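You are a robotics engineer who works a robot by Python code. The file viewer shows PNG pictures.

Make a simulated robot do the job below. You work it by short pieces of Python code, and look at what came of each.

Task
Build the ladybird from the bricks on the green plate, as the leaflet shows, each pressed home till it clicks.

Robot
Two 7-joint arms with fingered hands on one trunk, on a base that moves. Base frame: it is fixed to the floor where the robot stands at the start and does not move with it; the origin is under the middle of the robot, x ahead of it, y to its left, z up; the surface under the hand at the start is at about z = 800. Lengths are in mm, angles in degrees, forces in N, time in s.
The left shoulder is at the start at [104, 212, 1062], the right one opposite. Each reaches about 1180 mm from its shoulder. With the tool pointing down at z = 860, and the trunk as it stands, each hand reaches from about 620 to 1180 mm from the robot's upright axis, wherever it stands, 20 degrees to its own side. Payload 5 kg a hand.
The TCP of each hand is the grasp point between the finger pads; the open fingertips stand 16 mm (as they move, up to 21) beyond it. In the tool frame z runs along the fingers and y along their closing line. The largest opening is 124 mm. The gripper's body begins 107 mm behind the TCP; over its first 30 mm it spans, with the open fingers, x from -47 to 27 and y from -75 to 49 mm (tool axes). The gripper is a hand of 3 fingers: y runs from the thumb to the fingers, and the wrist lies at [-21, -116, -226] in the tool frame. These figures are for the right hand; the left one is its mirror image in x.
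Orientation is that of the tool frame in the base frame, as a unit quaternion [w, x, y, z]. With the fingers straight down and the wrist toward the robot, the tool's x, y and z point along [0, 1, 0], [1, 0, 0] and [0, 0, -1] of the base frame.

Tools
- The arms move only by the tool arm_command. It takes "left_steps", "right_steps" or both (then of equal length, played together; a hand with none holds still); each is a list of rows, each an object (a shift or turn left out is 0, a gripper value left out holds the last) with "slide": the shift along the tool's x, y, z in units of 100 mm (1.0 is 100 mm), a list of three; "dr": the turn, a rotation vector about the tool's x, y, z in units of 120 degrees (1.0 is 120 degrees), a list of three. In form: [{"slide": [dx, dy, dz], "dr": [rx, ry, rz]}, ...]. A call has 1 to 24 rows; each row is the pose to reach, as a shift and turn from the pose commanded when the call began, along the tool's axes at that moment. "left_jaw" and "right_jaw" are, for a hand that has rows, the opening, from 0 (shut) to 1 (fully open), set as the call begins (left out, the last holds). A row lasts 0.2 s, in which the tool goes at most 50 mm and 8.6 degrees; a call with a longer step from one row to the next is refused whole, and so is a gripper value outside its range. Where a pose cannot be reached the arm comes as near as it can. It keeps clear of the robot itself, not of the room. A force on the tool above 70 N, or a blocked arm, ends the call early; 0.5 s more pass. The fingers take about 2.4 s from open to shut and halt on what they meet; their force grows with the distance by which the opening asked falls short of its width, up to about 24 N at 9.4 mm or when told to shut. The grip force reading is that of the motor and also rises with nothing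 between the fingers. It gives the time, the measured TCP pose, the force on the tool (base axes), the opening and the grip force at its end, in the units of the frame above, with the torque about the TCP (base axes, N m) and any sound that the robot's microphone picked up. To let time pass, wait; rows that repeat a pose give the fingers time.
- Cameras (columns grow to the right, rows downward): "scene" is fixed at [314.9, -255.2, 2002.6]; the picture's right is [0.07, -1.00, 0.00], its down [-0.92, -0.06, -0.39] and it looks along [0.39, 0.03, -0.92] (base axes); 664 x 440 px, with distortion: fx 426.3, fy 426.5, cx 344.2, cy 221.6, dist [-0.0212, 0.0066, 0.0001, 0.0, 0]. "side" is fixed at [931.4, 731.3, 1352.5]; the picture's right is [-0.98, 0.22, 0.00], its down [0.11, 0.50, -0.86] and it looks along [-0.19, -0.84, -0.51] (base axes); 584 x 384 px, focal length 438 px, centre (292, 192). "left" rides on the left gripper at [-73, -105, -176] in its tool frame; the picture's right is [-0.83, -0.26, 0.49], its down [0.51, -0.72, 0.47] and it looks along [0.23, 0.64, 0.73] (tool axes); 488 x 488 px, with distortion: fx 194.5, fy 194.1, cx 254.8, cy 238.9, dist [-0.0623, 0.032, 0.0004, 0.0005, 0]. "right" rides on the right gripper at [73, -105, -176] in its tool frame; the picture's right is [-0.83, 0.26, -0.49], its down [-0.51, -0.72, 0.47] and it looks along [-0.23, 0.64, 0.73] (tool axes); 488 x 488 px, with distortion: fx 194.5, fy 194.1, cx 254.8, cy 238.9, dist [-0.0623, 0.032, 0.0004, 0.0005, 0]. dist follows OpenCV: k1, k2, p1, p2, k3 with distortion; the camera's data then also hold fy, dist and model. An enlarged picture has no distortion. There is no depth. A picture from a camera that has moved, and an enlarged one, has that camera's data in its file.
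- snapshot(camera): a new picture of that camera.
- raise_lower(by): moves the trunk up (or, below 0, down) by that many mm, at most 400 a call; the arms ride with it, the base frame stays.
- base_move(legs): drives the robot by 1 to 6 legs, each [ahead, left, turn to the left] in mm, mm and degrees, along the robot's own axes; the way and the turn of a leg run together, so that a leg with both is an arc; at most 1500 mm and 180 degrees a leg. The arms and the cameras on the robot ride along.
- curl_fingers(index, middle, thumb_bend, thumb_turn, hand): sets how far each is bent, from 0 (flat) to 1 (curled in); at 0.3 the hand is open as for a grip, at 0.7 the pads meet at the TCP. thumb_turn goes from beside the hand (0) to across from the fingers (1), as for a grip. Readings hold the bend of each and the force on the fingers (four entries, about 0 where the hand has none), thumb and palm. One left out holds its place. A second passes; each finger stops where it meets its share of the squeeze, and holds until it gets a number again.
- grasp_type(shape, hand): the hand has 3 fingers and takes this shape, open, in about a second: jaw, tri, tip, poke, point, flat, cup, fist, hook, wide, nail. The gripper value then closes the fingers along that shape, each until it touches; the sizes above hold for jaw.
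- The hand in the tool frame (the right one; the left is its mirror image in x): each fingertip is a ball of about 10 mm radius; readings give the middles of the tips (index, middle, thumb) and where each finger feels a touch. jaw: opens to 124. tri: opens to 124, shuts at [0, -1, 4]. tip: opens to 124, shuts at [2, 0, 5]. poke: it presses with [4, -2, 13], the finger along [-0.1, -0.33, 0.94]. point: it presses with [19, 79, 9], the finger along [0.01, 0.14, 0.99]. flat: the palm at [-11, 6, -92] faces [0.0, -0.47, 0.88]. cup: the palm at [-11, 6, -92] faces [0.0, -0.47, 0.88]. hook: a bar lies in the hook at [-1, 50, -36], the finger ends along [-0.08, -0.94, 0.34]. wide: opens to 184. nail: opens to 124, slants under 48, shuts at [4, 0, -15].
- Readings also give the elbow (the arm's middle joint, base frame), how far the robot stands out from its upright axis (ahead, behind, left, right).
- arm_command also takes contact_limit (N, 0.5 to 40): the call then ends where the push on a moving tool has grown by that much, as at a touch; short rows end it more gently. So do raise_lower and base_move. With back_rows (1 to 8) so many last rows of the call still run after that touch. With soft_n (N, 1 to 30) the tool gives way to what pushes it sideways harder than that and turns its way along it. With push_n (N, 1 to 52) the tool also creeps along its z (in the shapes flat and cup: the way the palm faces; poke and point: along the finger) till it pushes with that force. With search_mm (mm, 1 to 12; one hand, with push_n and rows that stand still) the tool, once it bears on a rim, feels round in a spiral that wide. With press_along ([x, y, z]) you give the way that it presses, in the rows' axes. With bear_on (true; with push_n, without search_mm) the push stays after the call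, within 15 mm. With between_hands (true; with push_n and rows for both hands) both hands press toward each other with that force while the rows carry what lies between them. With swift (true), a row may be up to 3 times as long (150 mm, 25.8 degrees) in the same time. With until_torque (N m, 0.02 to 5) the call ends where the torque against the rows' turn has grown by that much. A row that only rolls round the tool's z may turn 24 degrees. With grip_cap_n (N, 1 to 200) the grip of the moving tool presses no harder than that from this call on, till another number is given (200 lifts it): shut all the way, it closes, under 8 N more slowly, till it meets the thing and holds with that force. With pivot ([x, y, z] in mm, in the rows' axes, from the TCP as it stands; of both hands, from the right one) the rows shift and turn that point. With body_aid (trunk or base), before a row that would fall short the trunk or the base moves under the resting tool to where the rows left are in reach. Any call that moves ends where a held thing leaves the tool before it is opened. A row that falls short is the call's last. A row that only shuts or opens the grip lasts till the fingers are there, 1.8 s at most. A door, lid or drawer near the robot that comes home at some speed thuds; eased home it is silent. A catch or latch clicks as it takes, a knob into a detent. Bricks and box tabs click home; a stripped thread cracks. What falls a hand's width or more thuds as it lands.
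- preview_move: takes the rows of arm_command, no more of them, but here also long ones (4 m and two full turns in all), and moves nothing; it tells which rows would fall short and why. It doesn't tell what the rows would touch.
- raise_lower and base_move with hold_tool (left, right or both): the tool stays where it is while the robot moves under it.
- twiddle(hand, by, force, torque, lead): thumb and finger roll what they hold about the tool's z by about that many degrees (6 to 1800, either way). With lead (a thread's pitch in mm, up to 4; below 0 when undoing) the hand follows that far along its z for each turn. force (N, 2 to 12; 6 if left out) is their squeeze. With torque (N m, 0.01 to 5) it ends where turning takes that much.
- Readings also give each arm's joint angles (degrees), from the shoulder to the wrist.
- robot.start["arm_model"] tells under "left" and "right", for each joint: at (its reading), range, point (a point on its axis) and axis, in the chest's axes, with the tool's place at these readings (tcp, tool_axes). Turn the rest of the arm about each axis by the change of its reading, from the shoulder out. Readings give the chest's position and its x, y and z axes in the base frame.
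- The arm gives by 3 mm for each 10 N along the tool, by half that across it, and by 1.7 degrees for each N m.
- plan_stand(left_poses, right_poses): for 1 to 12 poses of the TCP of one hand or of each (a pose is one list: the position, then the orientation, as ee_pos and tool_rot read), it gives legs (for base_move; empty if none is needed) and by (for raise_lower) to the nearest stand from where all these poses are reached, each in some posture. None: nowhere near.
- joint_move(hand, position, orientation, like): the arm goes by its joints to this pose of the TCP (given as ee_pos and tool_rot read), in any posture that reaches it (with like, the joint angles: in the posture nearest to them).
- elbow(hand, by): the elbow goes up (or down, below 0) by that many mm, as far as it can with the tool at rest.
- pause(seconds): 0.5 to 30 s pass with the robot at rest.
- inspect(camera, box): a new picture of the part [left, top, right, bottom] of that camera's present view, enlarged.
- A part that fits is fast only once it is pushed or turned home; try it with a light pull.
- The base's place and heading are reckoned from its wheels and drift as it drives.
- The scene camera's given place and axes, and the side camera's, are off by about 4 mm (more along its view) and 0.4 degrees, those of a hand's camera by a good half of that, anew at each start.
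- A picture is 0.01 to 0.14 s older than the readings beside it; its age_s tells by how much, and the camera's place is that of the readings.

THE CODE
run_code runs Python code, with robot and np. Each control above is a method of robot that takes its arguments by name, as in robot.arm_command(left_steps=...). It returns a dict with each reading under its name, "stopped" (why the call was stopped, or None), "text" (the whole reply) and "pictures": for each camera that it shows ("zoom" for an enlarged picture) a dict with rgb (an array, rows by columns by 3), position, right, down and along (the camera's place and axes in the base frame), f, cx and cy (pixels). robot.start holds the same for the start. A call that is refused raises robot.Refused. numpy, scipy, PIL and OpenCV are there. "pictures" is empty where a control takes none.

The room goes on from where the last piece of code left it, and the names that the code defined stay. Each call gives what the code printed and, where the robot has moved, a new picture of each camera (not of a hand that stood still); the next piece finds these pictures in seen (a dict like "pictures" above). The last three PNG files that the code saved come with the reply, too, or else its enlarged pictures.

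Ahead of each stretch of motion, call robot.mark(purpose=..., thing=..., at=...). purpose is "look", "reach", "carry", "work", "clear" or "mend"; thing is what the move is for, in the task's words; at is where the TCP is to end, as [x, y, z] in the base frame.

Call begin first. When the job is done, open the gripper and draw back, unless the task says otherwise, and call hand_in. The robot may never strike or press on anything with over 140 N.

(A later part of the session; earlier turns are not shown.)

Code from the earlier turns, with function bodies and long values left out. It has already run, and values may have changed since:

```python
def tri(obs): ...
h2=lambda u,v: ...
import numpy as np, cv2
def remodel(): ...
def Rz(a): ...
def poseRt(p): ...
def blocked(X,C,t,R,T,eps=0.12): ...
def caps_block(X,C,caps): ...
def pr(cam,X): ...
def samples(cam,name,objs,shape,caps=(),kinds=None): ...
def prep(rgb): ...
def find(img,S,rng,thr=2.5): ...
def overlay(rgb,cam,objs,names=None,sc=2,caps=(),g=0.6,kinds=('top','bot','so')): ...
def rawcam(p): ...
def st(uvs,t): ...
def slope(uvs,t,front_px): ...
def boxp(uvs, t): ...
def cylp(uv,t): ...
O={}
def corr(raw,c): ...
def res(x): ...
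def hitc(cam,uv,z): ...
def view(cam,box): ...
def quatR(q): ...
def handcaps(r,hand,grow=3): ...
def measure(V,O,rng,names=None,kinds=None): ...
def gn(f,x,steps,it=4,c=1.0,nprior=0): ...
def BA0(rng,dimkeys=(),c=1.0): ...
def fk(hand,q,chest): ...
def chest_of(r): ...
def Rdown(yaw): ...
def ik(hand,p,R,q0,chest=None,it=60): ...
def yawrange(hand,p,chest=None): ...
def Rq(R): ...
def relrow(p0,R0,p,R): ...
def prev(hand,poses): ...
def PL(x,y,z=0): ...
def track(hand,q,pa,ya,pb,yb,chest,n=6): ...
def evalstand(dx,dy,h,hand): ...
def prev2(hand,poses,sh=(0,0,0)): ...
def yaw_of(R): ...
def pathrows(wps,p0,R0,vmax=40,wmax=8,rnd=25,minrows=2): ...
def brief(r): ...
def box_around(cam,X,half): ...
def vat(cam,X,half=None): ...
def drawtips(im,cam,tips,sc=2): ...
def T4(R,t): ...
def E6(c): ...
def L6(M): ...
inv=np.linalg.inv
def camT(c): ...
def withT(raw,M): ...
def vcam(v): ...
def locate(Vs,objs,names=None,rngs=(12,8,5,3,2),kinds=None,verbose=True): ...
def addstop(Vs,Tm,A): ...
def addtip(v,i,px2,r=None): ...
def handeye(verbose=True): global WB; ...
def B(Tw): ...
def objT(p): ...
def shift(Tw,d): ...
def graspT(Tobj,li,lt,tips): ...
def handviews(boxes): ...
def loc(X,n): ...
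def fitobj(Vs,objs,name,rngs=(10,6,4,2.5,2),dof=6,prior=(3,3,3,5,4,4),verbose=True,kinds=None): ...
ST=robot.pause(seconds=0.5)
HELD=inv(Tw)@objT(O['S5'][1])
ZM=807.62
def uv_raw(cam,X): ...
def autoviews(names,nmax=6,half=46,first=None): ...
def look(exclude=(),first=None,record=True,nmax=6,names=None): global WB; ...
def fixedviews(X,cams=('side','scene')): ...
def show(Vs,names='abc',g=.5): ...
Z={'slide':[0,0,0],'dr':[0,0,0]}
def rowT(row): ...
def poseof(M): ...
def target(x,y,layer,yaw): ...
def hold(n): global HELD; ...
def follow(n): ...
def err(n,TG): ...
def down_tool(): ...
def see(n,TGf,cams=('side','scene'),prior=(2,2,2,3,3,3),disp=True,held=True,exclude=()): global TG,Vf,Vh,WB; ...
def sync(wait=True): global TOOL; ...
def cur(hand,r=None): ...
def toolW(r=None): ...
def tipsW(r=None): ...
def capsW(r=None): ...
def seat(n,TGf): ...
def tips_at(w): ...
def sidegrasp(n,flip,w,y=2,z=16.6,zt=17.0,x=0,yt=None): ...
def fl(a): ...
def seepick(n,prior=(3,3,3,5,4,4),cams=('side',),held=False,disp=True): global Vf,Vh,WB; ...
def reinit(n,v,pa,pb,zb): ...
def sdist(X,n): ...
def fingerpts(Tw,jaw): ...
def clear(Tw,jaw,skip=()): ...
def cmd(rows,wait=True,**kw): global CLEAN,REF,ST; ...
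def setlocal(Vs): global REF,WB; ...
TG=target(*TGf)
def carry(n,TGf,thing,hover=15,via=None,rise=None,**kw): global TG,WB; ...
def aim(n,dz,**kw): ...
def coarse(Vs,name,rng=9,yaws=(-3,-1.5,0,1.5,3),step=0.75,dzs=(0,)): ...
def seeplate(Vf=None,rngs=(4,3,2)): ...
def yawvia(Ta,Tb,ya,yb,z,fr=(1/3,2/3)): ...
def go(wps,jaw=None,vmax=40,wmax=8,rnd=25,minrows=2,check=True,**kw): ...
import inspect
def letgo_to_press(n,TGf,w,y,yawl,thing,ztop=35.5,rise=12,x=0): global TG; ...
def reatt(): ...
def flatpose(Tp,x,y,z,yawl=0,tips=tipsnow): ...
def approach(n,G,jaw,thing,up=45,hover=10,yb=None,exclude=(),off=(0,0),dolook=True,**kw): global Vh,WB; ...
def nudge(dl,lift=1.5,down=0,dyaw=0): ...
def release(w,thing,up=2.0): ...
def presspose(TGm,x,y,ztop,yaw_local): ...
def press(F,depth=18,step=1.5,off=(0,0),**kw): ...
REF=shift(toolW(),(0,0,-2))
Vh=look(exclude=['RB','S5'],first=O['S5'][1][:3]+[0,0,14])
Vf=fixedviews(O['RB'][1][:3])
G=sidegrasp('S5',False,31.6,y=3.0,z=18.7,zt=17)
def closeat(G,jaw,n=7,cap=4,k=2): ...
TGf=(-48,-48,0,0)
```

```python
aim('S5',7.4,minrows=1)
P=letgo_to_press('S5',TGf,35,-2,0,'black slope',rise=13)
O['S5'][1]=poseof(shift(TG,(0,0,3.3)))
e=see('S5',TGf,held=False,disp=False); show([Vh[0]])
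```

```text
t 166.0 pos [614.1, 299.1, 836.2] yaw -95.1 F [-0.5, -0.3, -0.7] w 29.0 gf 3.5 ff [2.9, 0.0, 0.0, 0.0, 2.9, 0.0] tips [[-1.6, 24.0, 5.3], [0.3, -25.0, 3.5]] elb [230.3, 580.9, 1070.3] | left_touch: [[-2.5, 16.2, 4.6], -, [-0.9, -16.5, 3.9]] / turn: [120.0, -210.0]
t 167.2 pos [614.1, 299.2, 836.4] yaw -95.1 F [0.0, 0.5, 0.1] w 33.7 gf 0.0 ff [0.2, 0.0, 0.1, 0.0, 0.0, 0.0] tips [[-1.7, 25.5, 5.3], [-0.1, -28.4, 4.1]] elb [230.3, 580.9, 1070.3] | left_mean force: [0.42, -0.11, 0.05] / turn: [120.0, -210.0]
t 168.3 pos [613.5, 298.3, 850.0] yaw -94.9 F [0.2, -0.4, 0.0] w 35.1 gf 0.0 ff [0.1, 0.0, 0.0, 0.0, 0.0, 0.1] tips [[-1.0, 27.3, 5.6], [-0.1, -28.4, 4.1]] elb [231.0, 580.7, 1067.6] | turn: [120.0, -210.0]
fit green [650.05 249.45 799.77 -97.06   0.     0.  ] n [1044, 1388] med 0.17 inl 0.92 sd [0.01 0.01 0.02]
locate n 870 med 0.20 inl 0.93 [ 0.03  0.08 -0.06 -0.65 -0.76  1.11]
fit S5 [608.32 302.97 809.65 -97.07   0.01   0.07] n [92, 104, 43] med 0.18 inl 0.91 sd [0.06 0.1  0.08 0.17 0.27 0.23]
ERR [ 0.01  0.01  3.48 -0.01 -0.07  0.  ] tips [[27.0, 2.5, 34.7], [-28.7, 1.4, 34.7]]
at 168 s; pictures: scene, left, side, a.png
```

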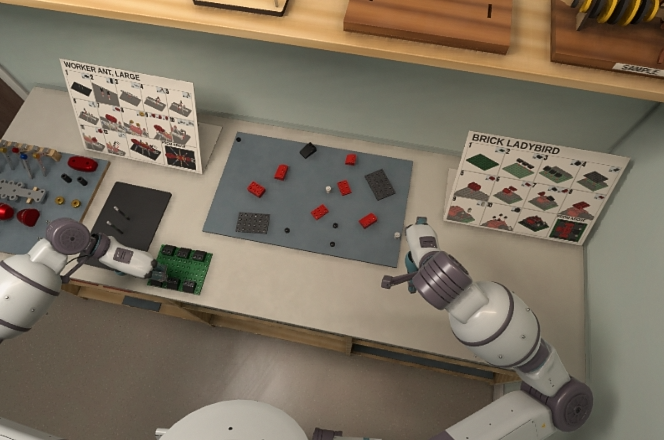

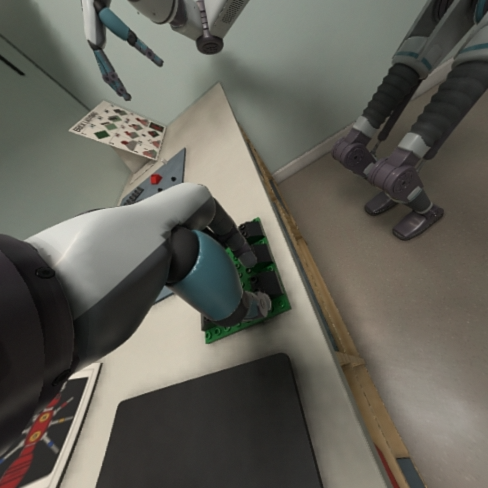

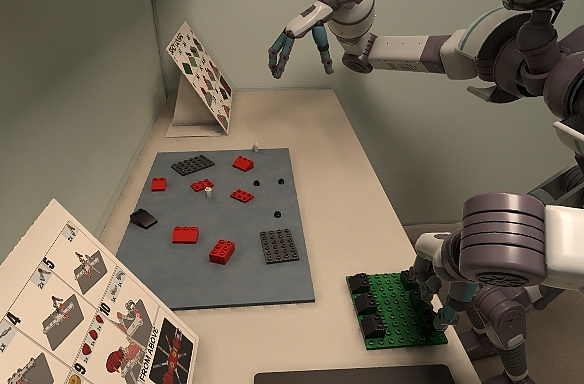

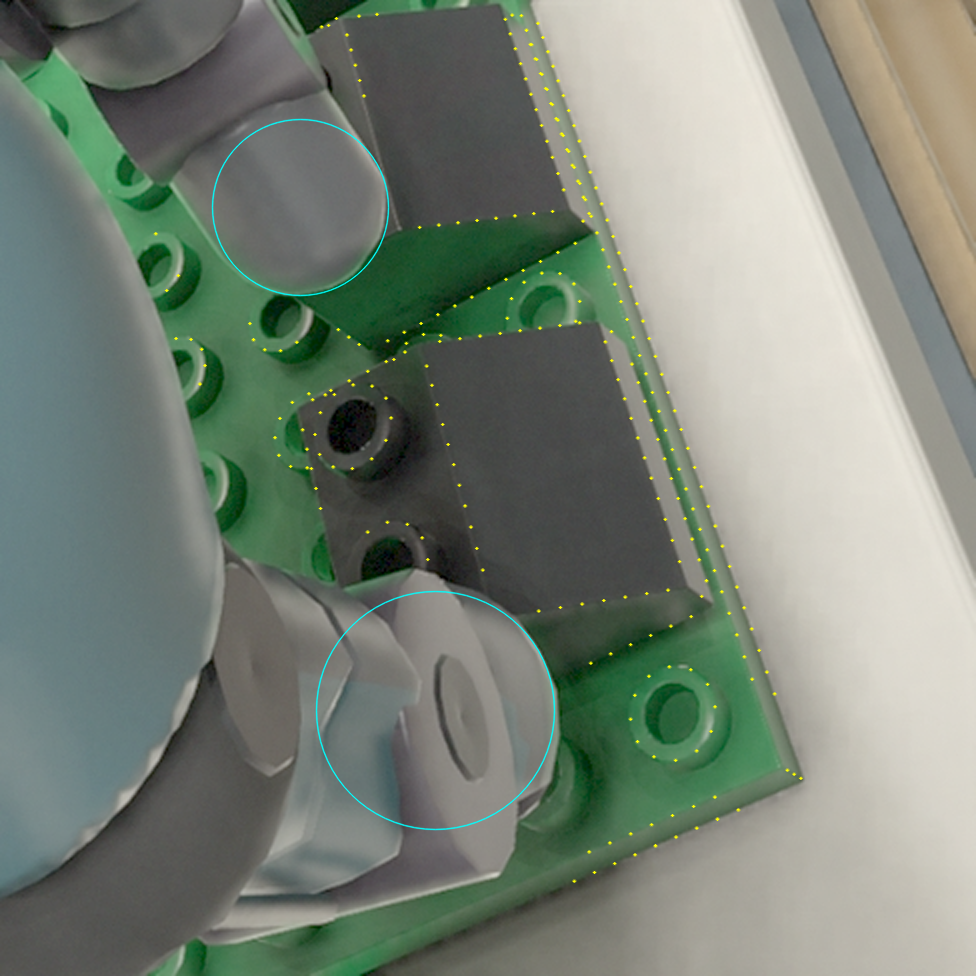

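```python
def toppress(n,TGf,x,y,yawl,ztop,F=40,depth=36,step=4,goto=True,rows=7):
    global Vh,TG
    TG=target(*TGf)
    if goto: go([B(presspose(TG,x,y,ztop,yawl))],jaw=2/124,vmax=3,minrows=rows,check=False)
    Vh=look(first=O[n][1][:3]+[0,0,15]); tl=((tipsW()-TG[:3,3])@TG[:3,:3])[[0,2]]; off=np.array([x,y])-tl[:,:2].mean(0); print('tips',tl.round(1).tolist(),'off',off)
    assert np.abs(off).max()<4
    return press(F,depth=depth,step=step,off=off if np.abs(off).max()>.6 else (0,0))
r=toppress('S5',TGf,0,-1.7,0,37.5)
O['S5'][1]=poseof(TG)
e=see('S5',TGf,held=False,disp=False); show([Vh[0],Vf[0]])
```

```text
t 170.2 pos [612.4, 296.3, 849.4] yaw -80.2 F [0.5, -0.3, -0.3] w 0.0 gf 3.8 ff [0.0, 0.0, 0.1, 0.0, 0.0, 0.0] tips [[-2.8, 8.6, 6.1], [-0.5, -7.7, 3.9]] elb [204.1, 584.4, 1066.8] | turn: [140.0, -200.0]
locate n 2606 med 0.25 inl 0.86 [-0.02 -0.04 -0.02  0.38  0.1  -0.56]
tips [[12.0, 1.3, 36.1], [-4.3, -1.2, 38.1]] off [-3.82 -1.77]
t 172.5 pos [610.6, 298.0, 844.4] yaw -80.4 F [1.4, 0.6, 6.0] w 0.0 gf 4.2 ff [8.6, 0.0, 0.0, 0.0, 0.0, 0.0] tips [[-4.3, 8.9, 5.9], [1.1, -6.4, 3.8]] elb [196.7, 586.4, 1065.6] STOPPED:stopped in row 9 (left hand): force | left_touch: [[-0.3, 6.9, 10.7], -, -] / turn: [140.0, -200.0] / heard: click
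fit green [650.06 249.48 799.77 -97.06   0.     0.  ] n [1045, 1360] med 0.17 inl 0.93 sd [0.01 0.01 0.02]
locate n 2506 med 0.26 inl 0.86 [ 0.07  0.03  0.03  0.4  -0.12  0.05]
fit S5 [608.29 303.08 806.06 -96.93   0.26  -0.05] n [50, 102, 49] med 0.16 inl 0.94 sd [0.06 0.09 0.08 0.19 0.27 0.24]
ERR [-0.07 -0.04 -0.11  0.13  0.02  0.27] tips [[9.9, -0.4, 32.4], [-6.4, 0.4, 34.0]]
at 172 s; pictures: scene, left, side, a.png, b.png
```

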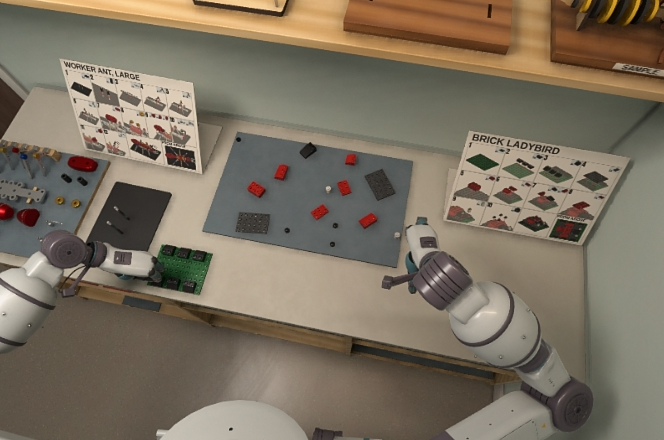

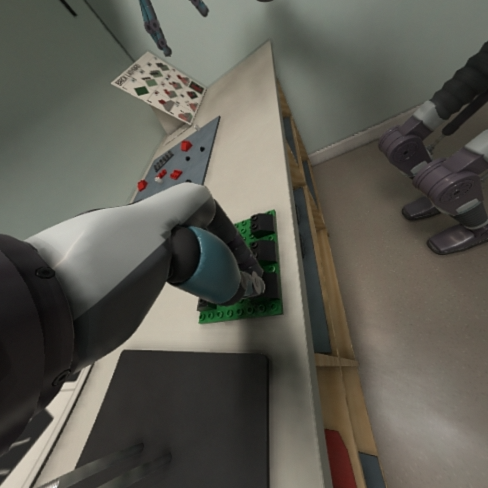

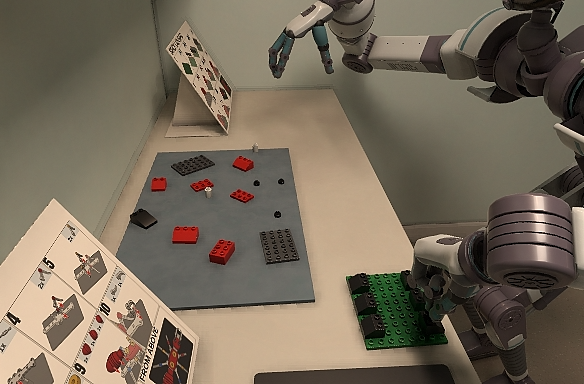

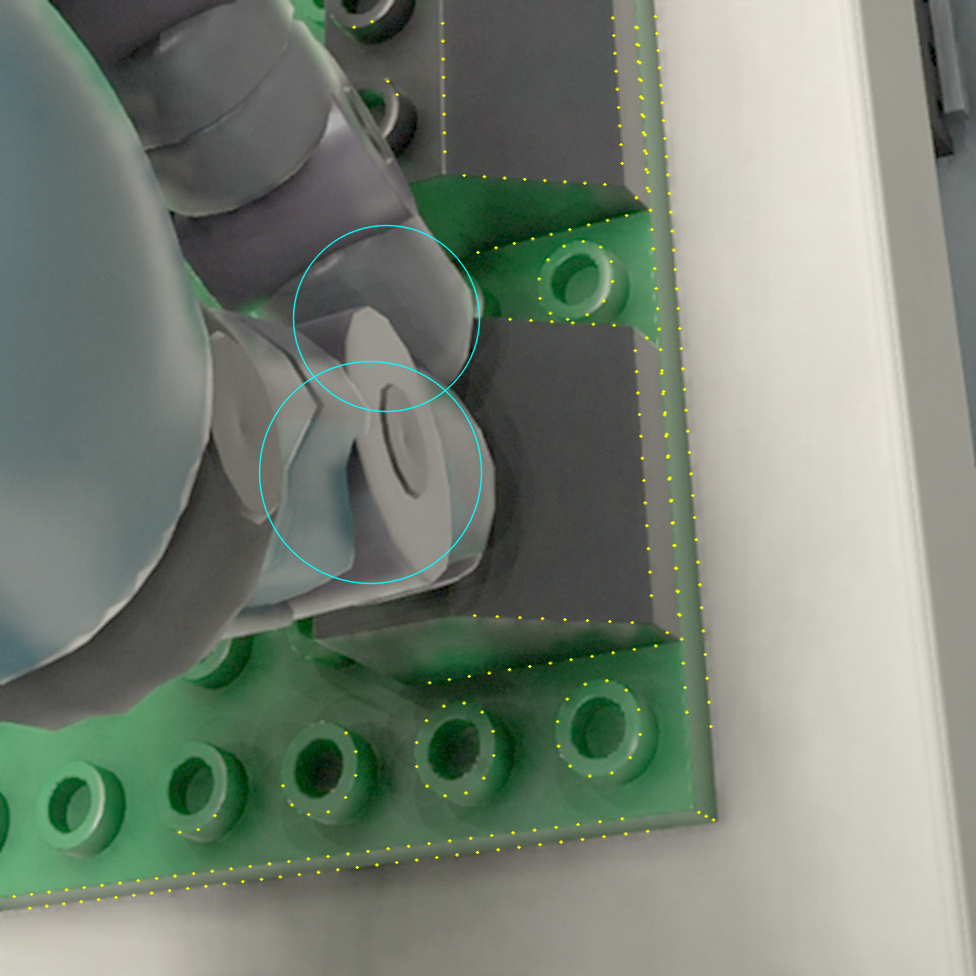

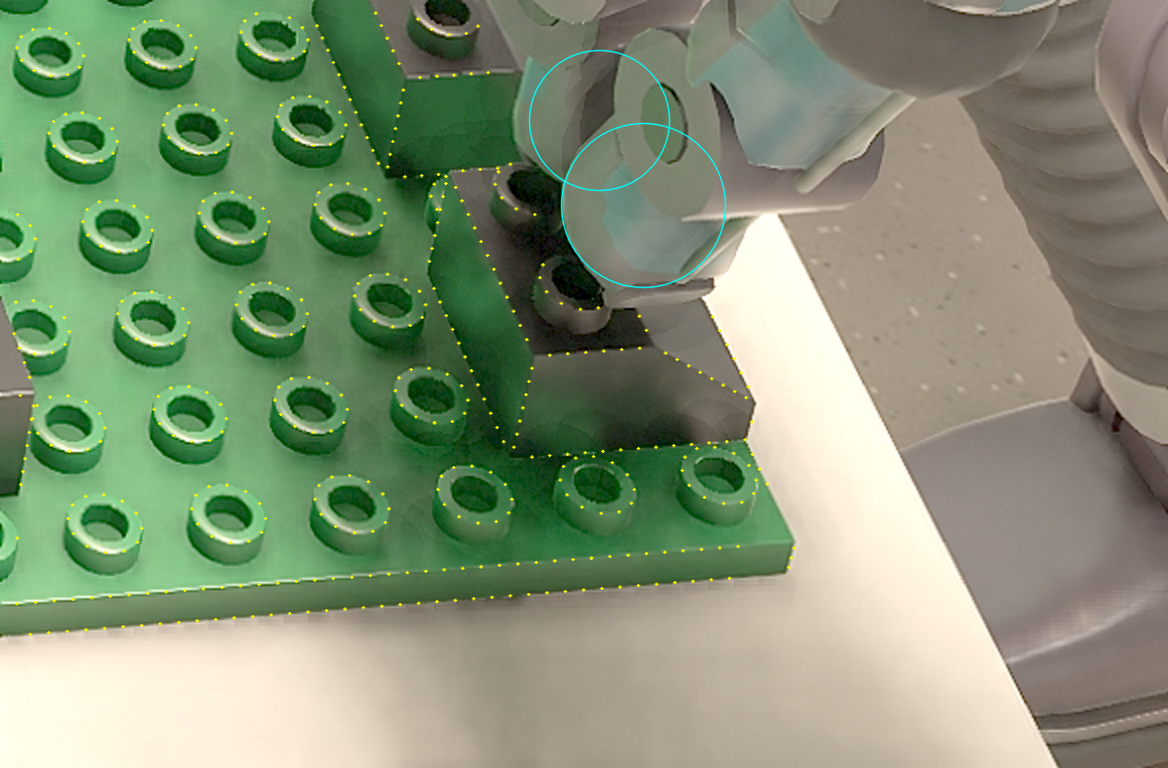

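```python
seat('S5',TGf); del O['S5'][1:1]
for n in ['RB','G2']:
    Vf=fixedviews(O[n][1][:3]); fitobj(Vf,O,n,dof=3,rngs=(6,4,2.5,2))
def unload():
    global REF
    if ST['stopped']: REF=shift(toolW(),(0,0,-0.55*max(0,ST['left_contact_force'][2])))
def tips_w(D):  # tips' middles in the tool frame for a given distance between them
    return np.array([np.interp(D,[16,48,63,72,130],[-4.1,-2.2,-.9,-.4,0]),D/2-.9,np.interp(D,[16,55,72,130],[5.2,5.3,4.6,4.])]),np.array([0,-D/2-.9,np.interp(D,[16,72,130],[4.1,3.6,2.2])])
def edgegrasp(n,D,yawl,off=(0,0),zi=10.3,zt=11.0):
    d=Rz(yawl)@[D/2,0,0]; c=np.array([off[0],off[1],0.])
    return graspT(objT(O[n][1]),c+d+[0,0,zi],c-d+[0,0,zt],tips_w(D))
G=edgegrasp('G2',80,0); print(yaw_of(G[:3,:3]),clear(G,76))
unload(); approach('G2',G,76,'grey plate',hover=16); show([Vh[0]])
```

```text
fit RB [ 917.86   57.99  807.62 -119.81    0.      0.  ] n [259, 267] med 0.19 inl 0.94 sd [0.03 0.03 0.1 ]
fit G2 [807.09  54.52 807.62  -1.17   0.     0.  ] n [820, 822] med 0.15 inl 0.95 sd [0.02 0.02 0.03]
-0.9256436422661599 {'G2': [6.8, 5.0, 27.1, 24.9]}
t 175.6 pos [810.7, 52.6, 836.3] yaw -0.6 F [-0.6, -0.4, 0.4] w 73.2 gf 0.0 ff [0.0, 0.0, 0.0, 0.0, 0.0, 0.0] tips [[0.0, 47.3, 5.1], [0.5, -48.1, 3.9]] elb [472.1, 455.0, 1101.1] | turn: [220.0, -130.0]
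fit green [650.06 249.47 799.77 -97.07   0.     0.  ] n [1058, 1197] med 0.17 inl 0.93 sd [0.01 0.01 0.02]
locate n 2706 med 0.21 inl 0.94 [-0.02  0.07  0.04  1.23 -0.02 -0.06]
tips [[48.4, 4.2, 22.3], [-47.0, 3.9, 23.8]] to go [ -0.27  -3.55 -12.93]
at 176 s; pictures: scene, left, side, a.png
```

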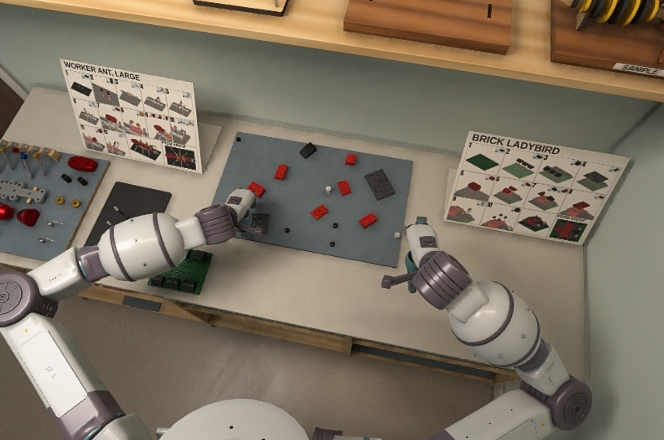

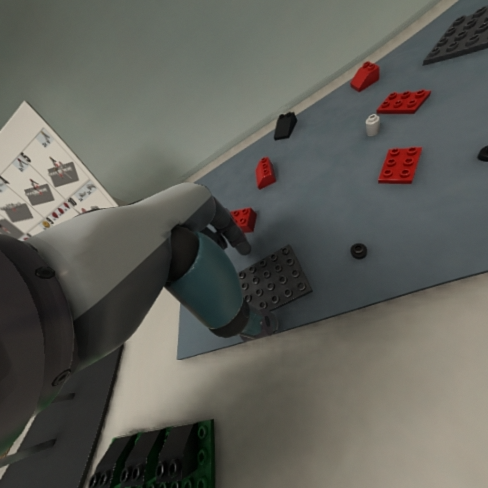

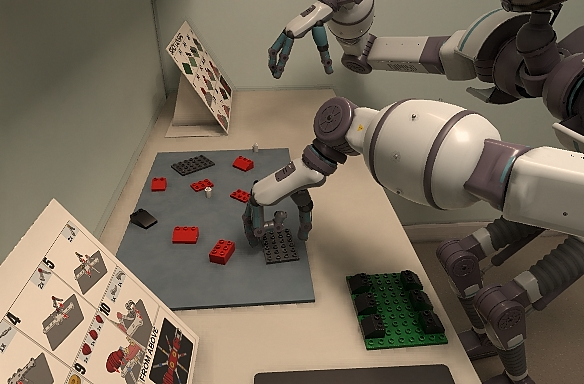

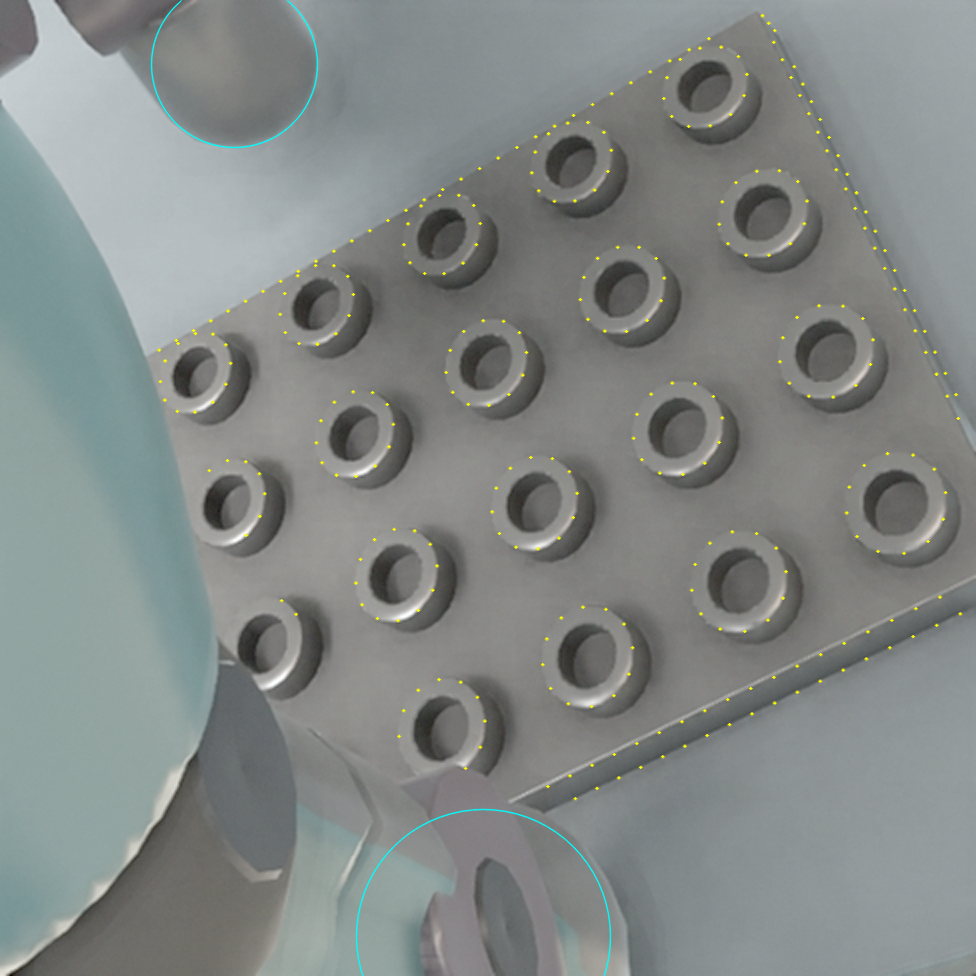

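```python
tw=tipsW(); v=vat('side',tw[[0,2]].mean(0)-[0,0,8]); v['caps']=capsW(); show([v])
```

```text
at 176 s; pictures: a.png
```

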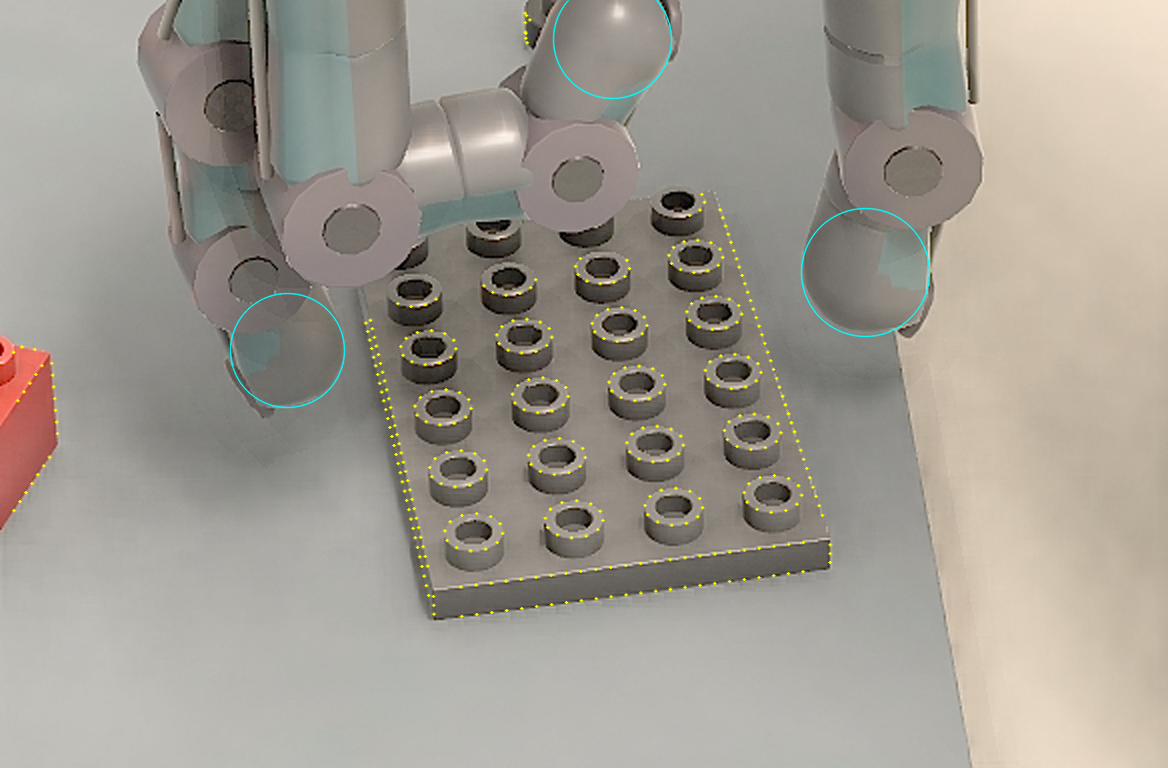

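```python
def edgegrasp(n,D,yawl,off=(0,0),zi=9.9,zt=11.0,tips=None):
    d=Rz(yawl)@[D/2,0,0]; c=np.array([off[0],off[1],0.])
    return graspT(objT(O[n][1]),c+d+[0,0,zi],c-d+[0,0,zt],tips or tips_w(D))
G=edgegrasp('G2',80,0,tips=(np.array([-.3,39.2,5.0]),np.array([0.2,-40.8,3.8])))
go([B(shift(G,(0,0,4))),B(shift(G,(0,0,0.5)))],vmax=5,rnd=2,check=False)
Vh=look(first=O['G2'][1][:3]+[0,0,5]); print('tips',loc(tipsW(),'G2')[[0,2]].round(1).tolist())
tw=tipsW(); v=vat('side',tw[[0,2]].mean(0)-[0,0,2]); v['caps']=capsW(); show([v])
```

```text
t 176.7 pos [809.1, 48.8, 824.4] yaw -0.8 F [1.1, -0.9, 2.8] w 73.1 gf 0.3 ff [0.2, 0.0, 0.1, 0.0, 0.2, 0.0] tips [[0.0, 47.3, 5.1], [0.5, -48.1, 3.9]] elb [471.5, 453.4, 1095.5] | turn: [220.0, -110.0]
locate n 2378 med 0.21 inl 0.92 [-0.08 -0.09  0.09 -0.06  0.65 -0.76]
tips [[47.8, -0.1, 10.1], [-47.6, -0.3, 11.1]]
at 177 s; pictures: scene, left, side, a.png
```

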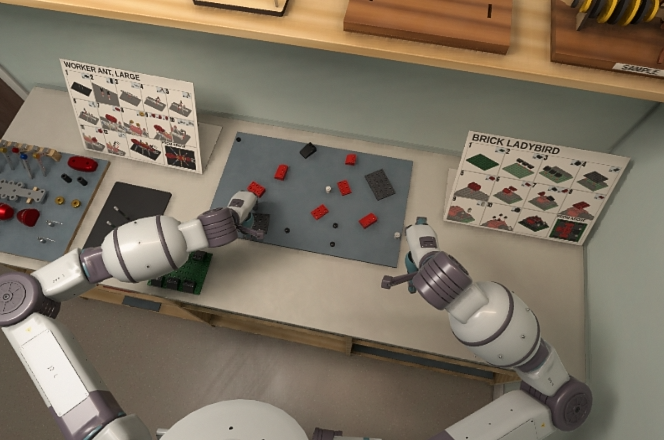

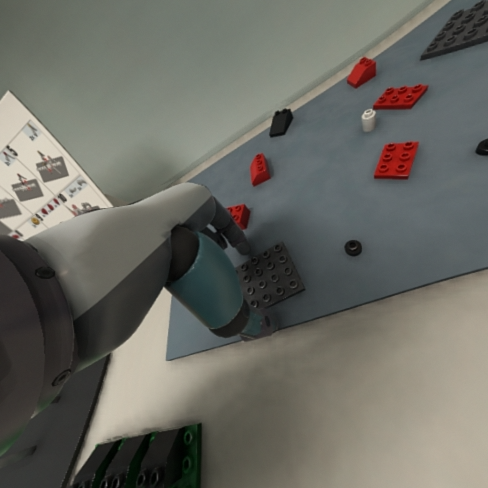

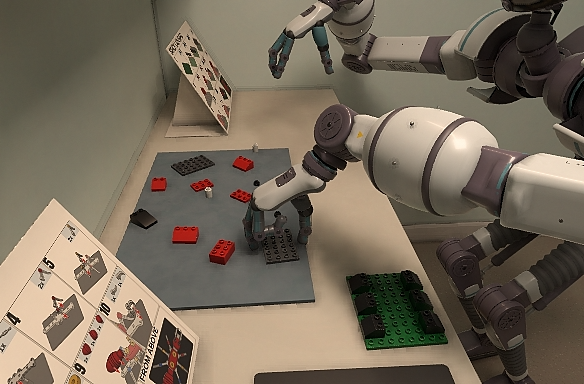

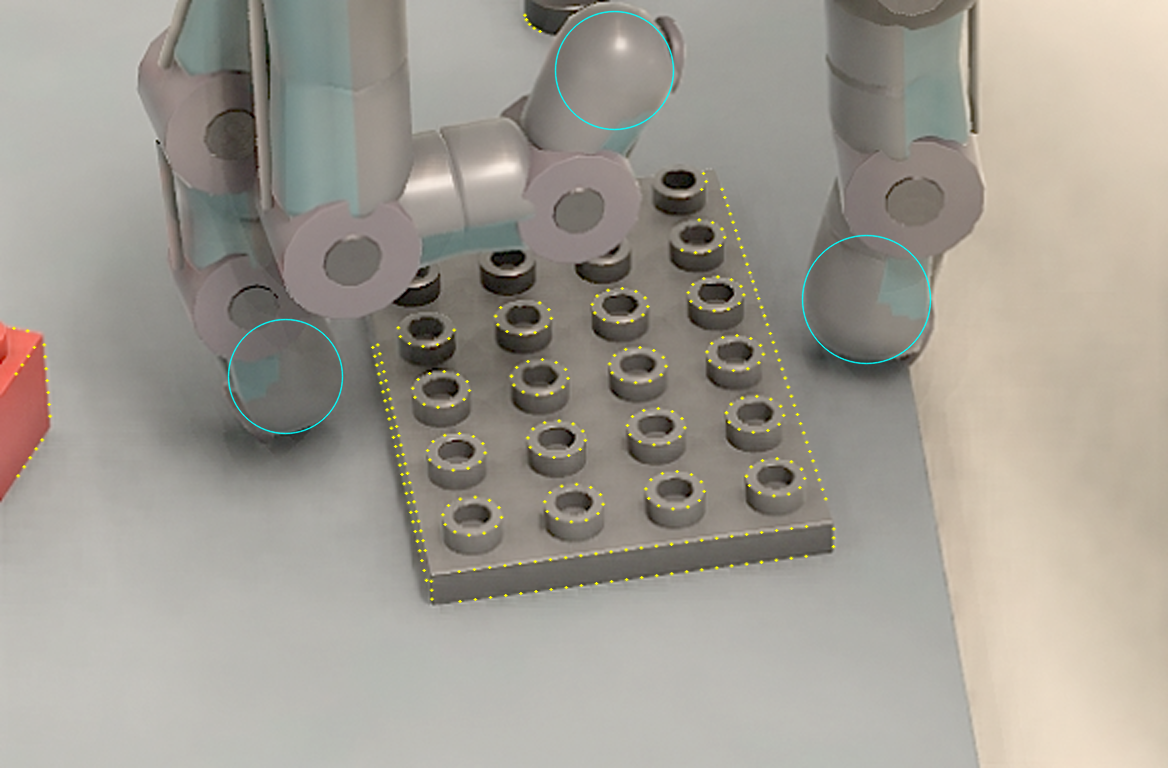

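```python
cmd([Z],left_jaw=54/124,grip_cap_n=3)
seepick('G2',disp=False)
tw=tipsW(); v=vat('side',tw[[0,2]].mean(0)-[0,0,2]); v['caps']=capsW(); show([v])
```

```text
t 177.4 pos [808.9, 48.6, 824.7] yaw -0.8 F [1.0, -1.1, 4.0] w 62.7 gf 0.0 ff [0.1, 0.1, 0.0, 0.0, 0.1, 0.0] tips [[0.6, 39.2, 3.5], [0.6, -42.1, 3.7]] elb [471.5, 453.4, 1095.5] | left_mean force: [0.06, -0.24, 4.55] / turn: [220.0, -110.0]
locate n 1568 med 0.20 inl 0.91 [-0.09 -0.07  0.08 -0.07  0.64 -0.76]
fit G2 [807.05  54.56 807.61  -1.23   0.    -0.  ] n [438, 555] med 0.17 inl 0.97 sd [0.02 0.02 0.02 0.03 0.06 0.06]
tips [[39.5, 0.2, 12.0], [-41.8, -0.5, 11.7]]
at 177 s; pictures: scene, left, side, a.png
```

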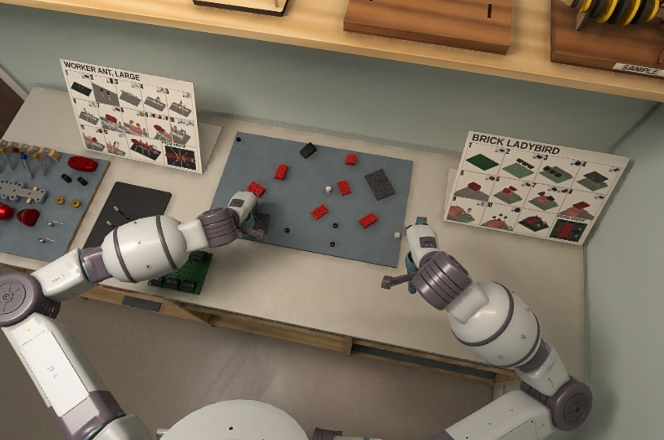

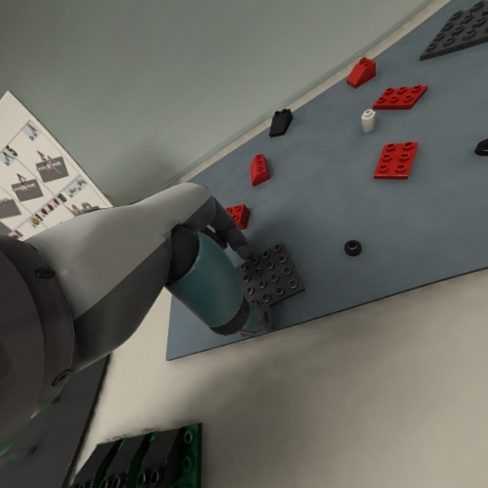

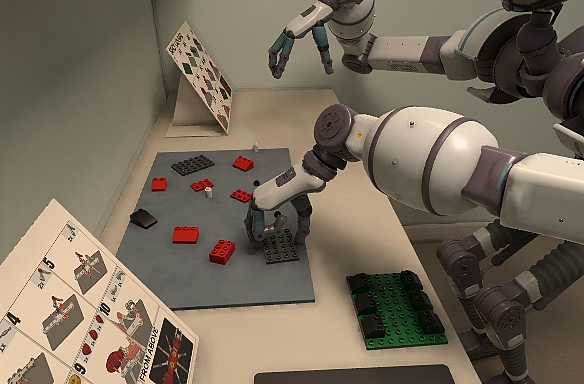

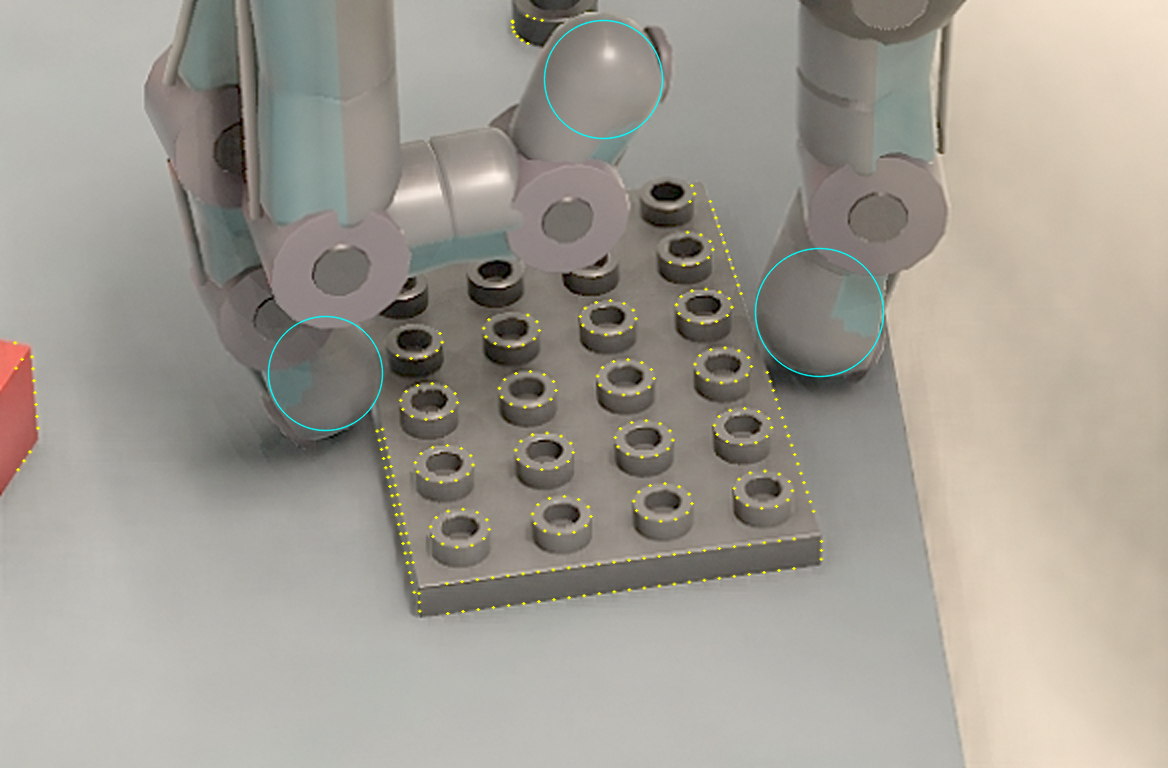

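```python
def uprow(dz): return {'slide':fl(np.array(down_tool())*-dz/100),'dr':[0,0,0]}
cmd([uprow(1.0)]*4,left_jaw=50/124,grip_cap_n=3)
seepick('G2',disp=False)
tw=tipsW(); v=vat('side',tw[[0,2]].mean(0)-[0,0,2]); v['caps']=capsW(); show([v])
```

```text
t 178.7 pos [809.1, 49.9, 824.0] yaw -0.7 F [0.5, 0.1, 3.3] w 47.3 gf 1.3 ff [0.4, 0.0, 0.1, 0.0, 0.5, 0.0] tips [[-0.7, 32.1, 4.8], [-0.1, -34.2, 3.0]] elb [471.5, 453.4, 1095.5] | left_mean force: [-0.03, 0.58, 4.13] / left_touch: [[-1.3, 30.0, 9.9], -, [-0.3, -31.9, 10.1]] / turn: [220.0, -110.0]
locate n 1823 med 0.22 inl 0.92 [ 0.03  0.02  0.07  0.86  0.47 -1.07]
fit G2 [806.31  54.48 807.61  -1.21  -0.05  -0.02] n [412, 527] med 0.15 inl 0.97 sd [0.02 0.02 0.02 0.03 0.05 0.06]
tips [[33.0, -0.7, 11.2], [-33.3, -0.7, 13.0]]
at 179 s; pictures: scene, left, side, a.png
```

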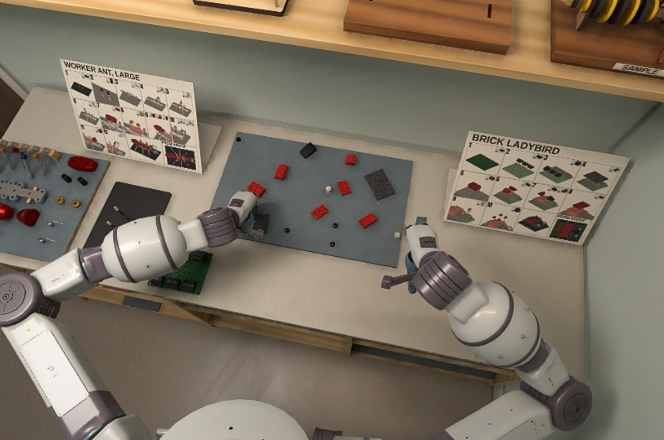

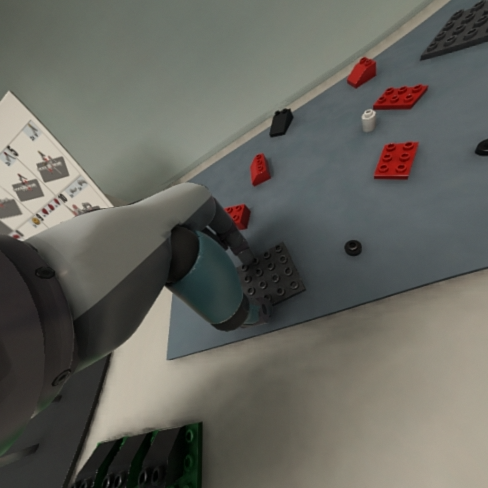

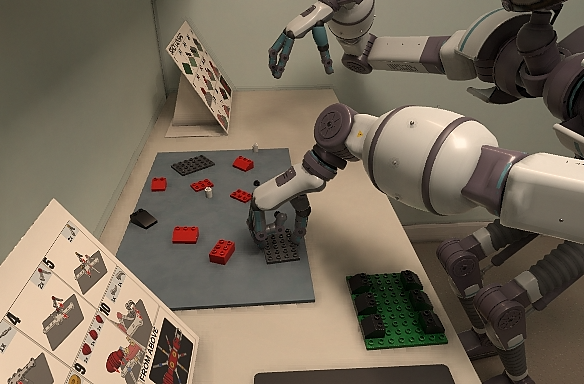

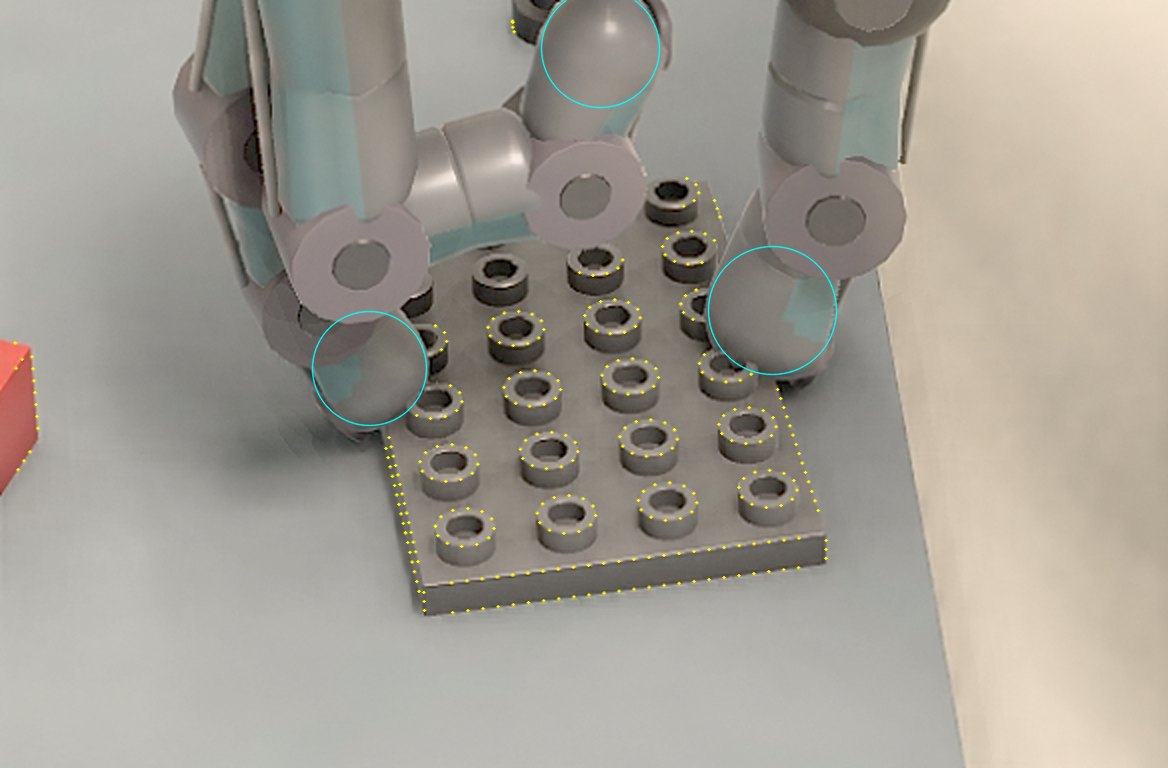

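```python
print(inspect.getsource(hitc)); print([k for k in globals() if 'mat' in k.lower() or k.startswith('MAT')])
v1=vat('scene',np.array([760,60,807.]),70); v2=vat('scene',np.array([900,-400,807.]),70)
for v,n in [(v1,'a'),(v2,'b')]: v['caps']=capsW()
show([v1,v2])
```

```text
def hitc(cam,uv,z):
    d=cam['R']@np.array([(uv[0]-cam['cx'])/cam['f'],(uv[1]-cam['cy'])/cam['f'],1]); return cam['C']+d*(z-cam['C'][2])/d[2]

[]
at 179 s; pictures: a.png, b.png
```

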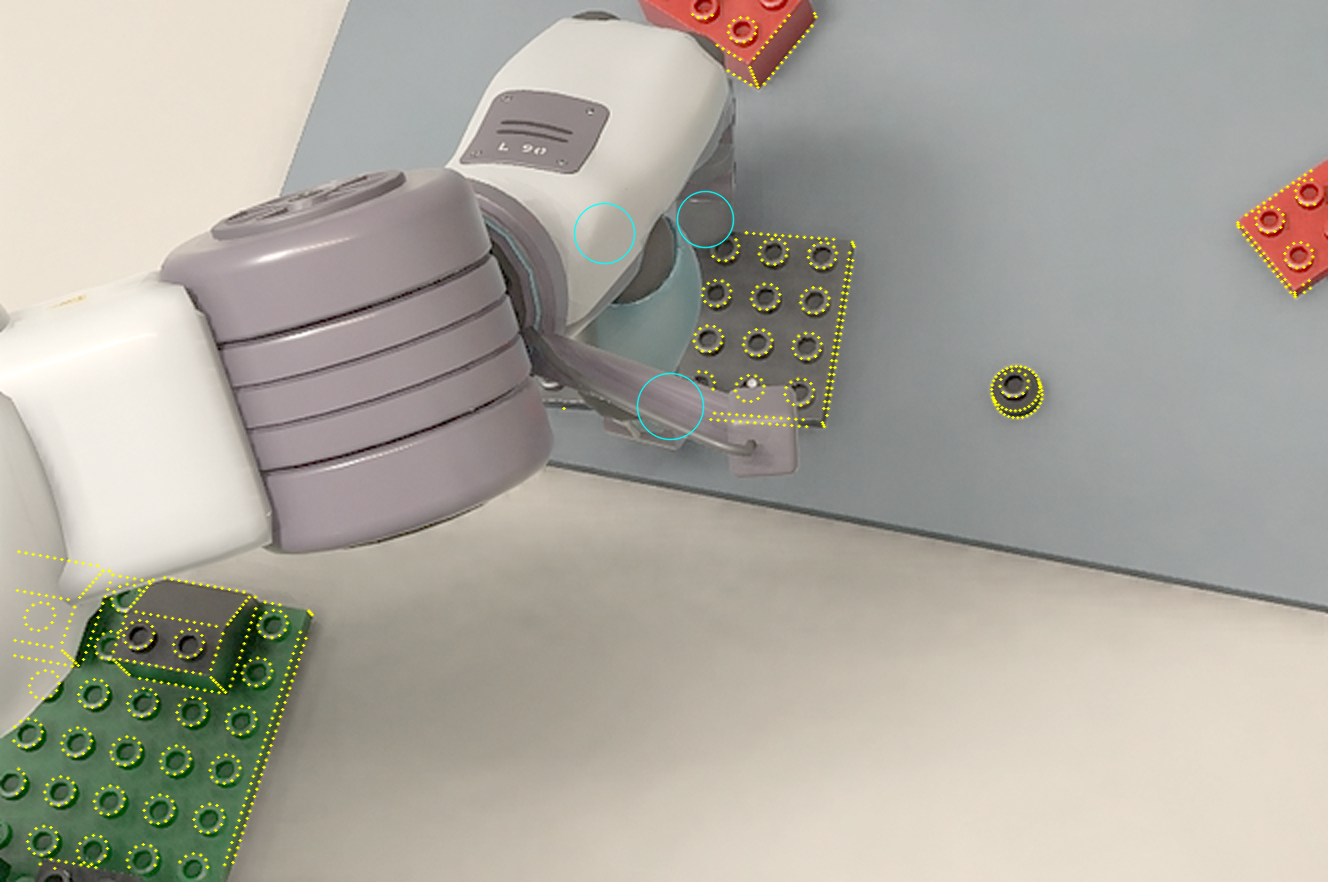

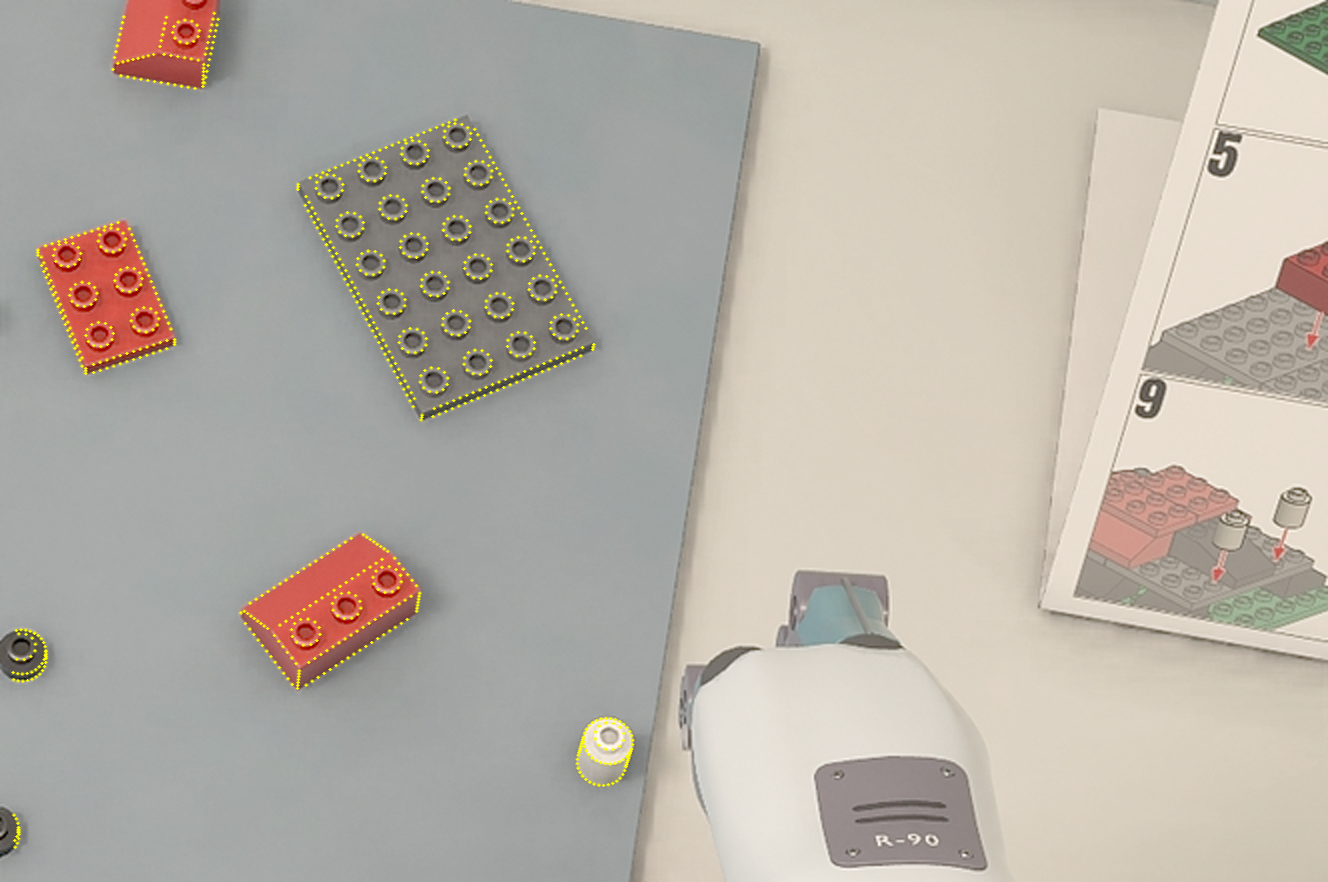

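```python
fe=[hitc(vcam(v1),h2(*p),ZM) for p in [(560,462),(1320,605)]]; fs=[hitc(vcam(v),h2(*p),ZM) for p in [(885,320),(965,762)]]
re_=[hitc(vcam(v2),h2(*p),ZM) for p in [(758,44),(634,875)]]; ke=[hitc(vcam(v2),h2(*p),ZM) for p in [(515,2),(758,43)]]
print(fe,fs,re_,ke)
for a in (fe,fs,re_,ke): d=a[1]-a[0]; print(np.degrees(np.arctan2(d[1],d[0])))
u=(fe[1]-fe[0])/np.linalg.norm(fe[1]-fe[0]); nin=np.array([-u[1],u[0],0]); print(nin,[(p-fe[0])@nin for p in fs],(O['G2'][1][:3]-fe[0])@nin)
```

```text
[array([756.86,  90.28, 807.62]), array([ 723.15, -156.14,  807.62])] [array([ 952.26, -477.84,  807.62]), array([ 794.8 , -500.7 ,  807.62])] [array([1057.09, -435.88,  807.62]), array([ 750.33, -395.75,  807.62])] [array([1069.11, -351.91,  807.62]), array([1057.5 , -435.88,  807.62])]
-97.78910078032364
-171.73847821302618
172.54765565622225
-97.87186156994255
[ 0.99 -0.14  0.  ] [np.float64(270.59678898405747), np.float64(117.69189196346618)] 53.849115699627426
at 179 s; pictures: none, as the robot has not moved
```

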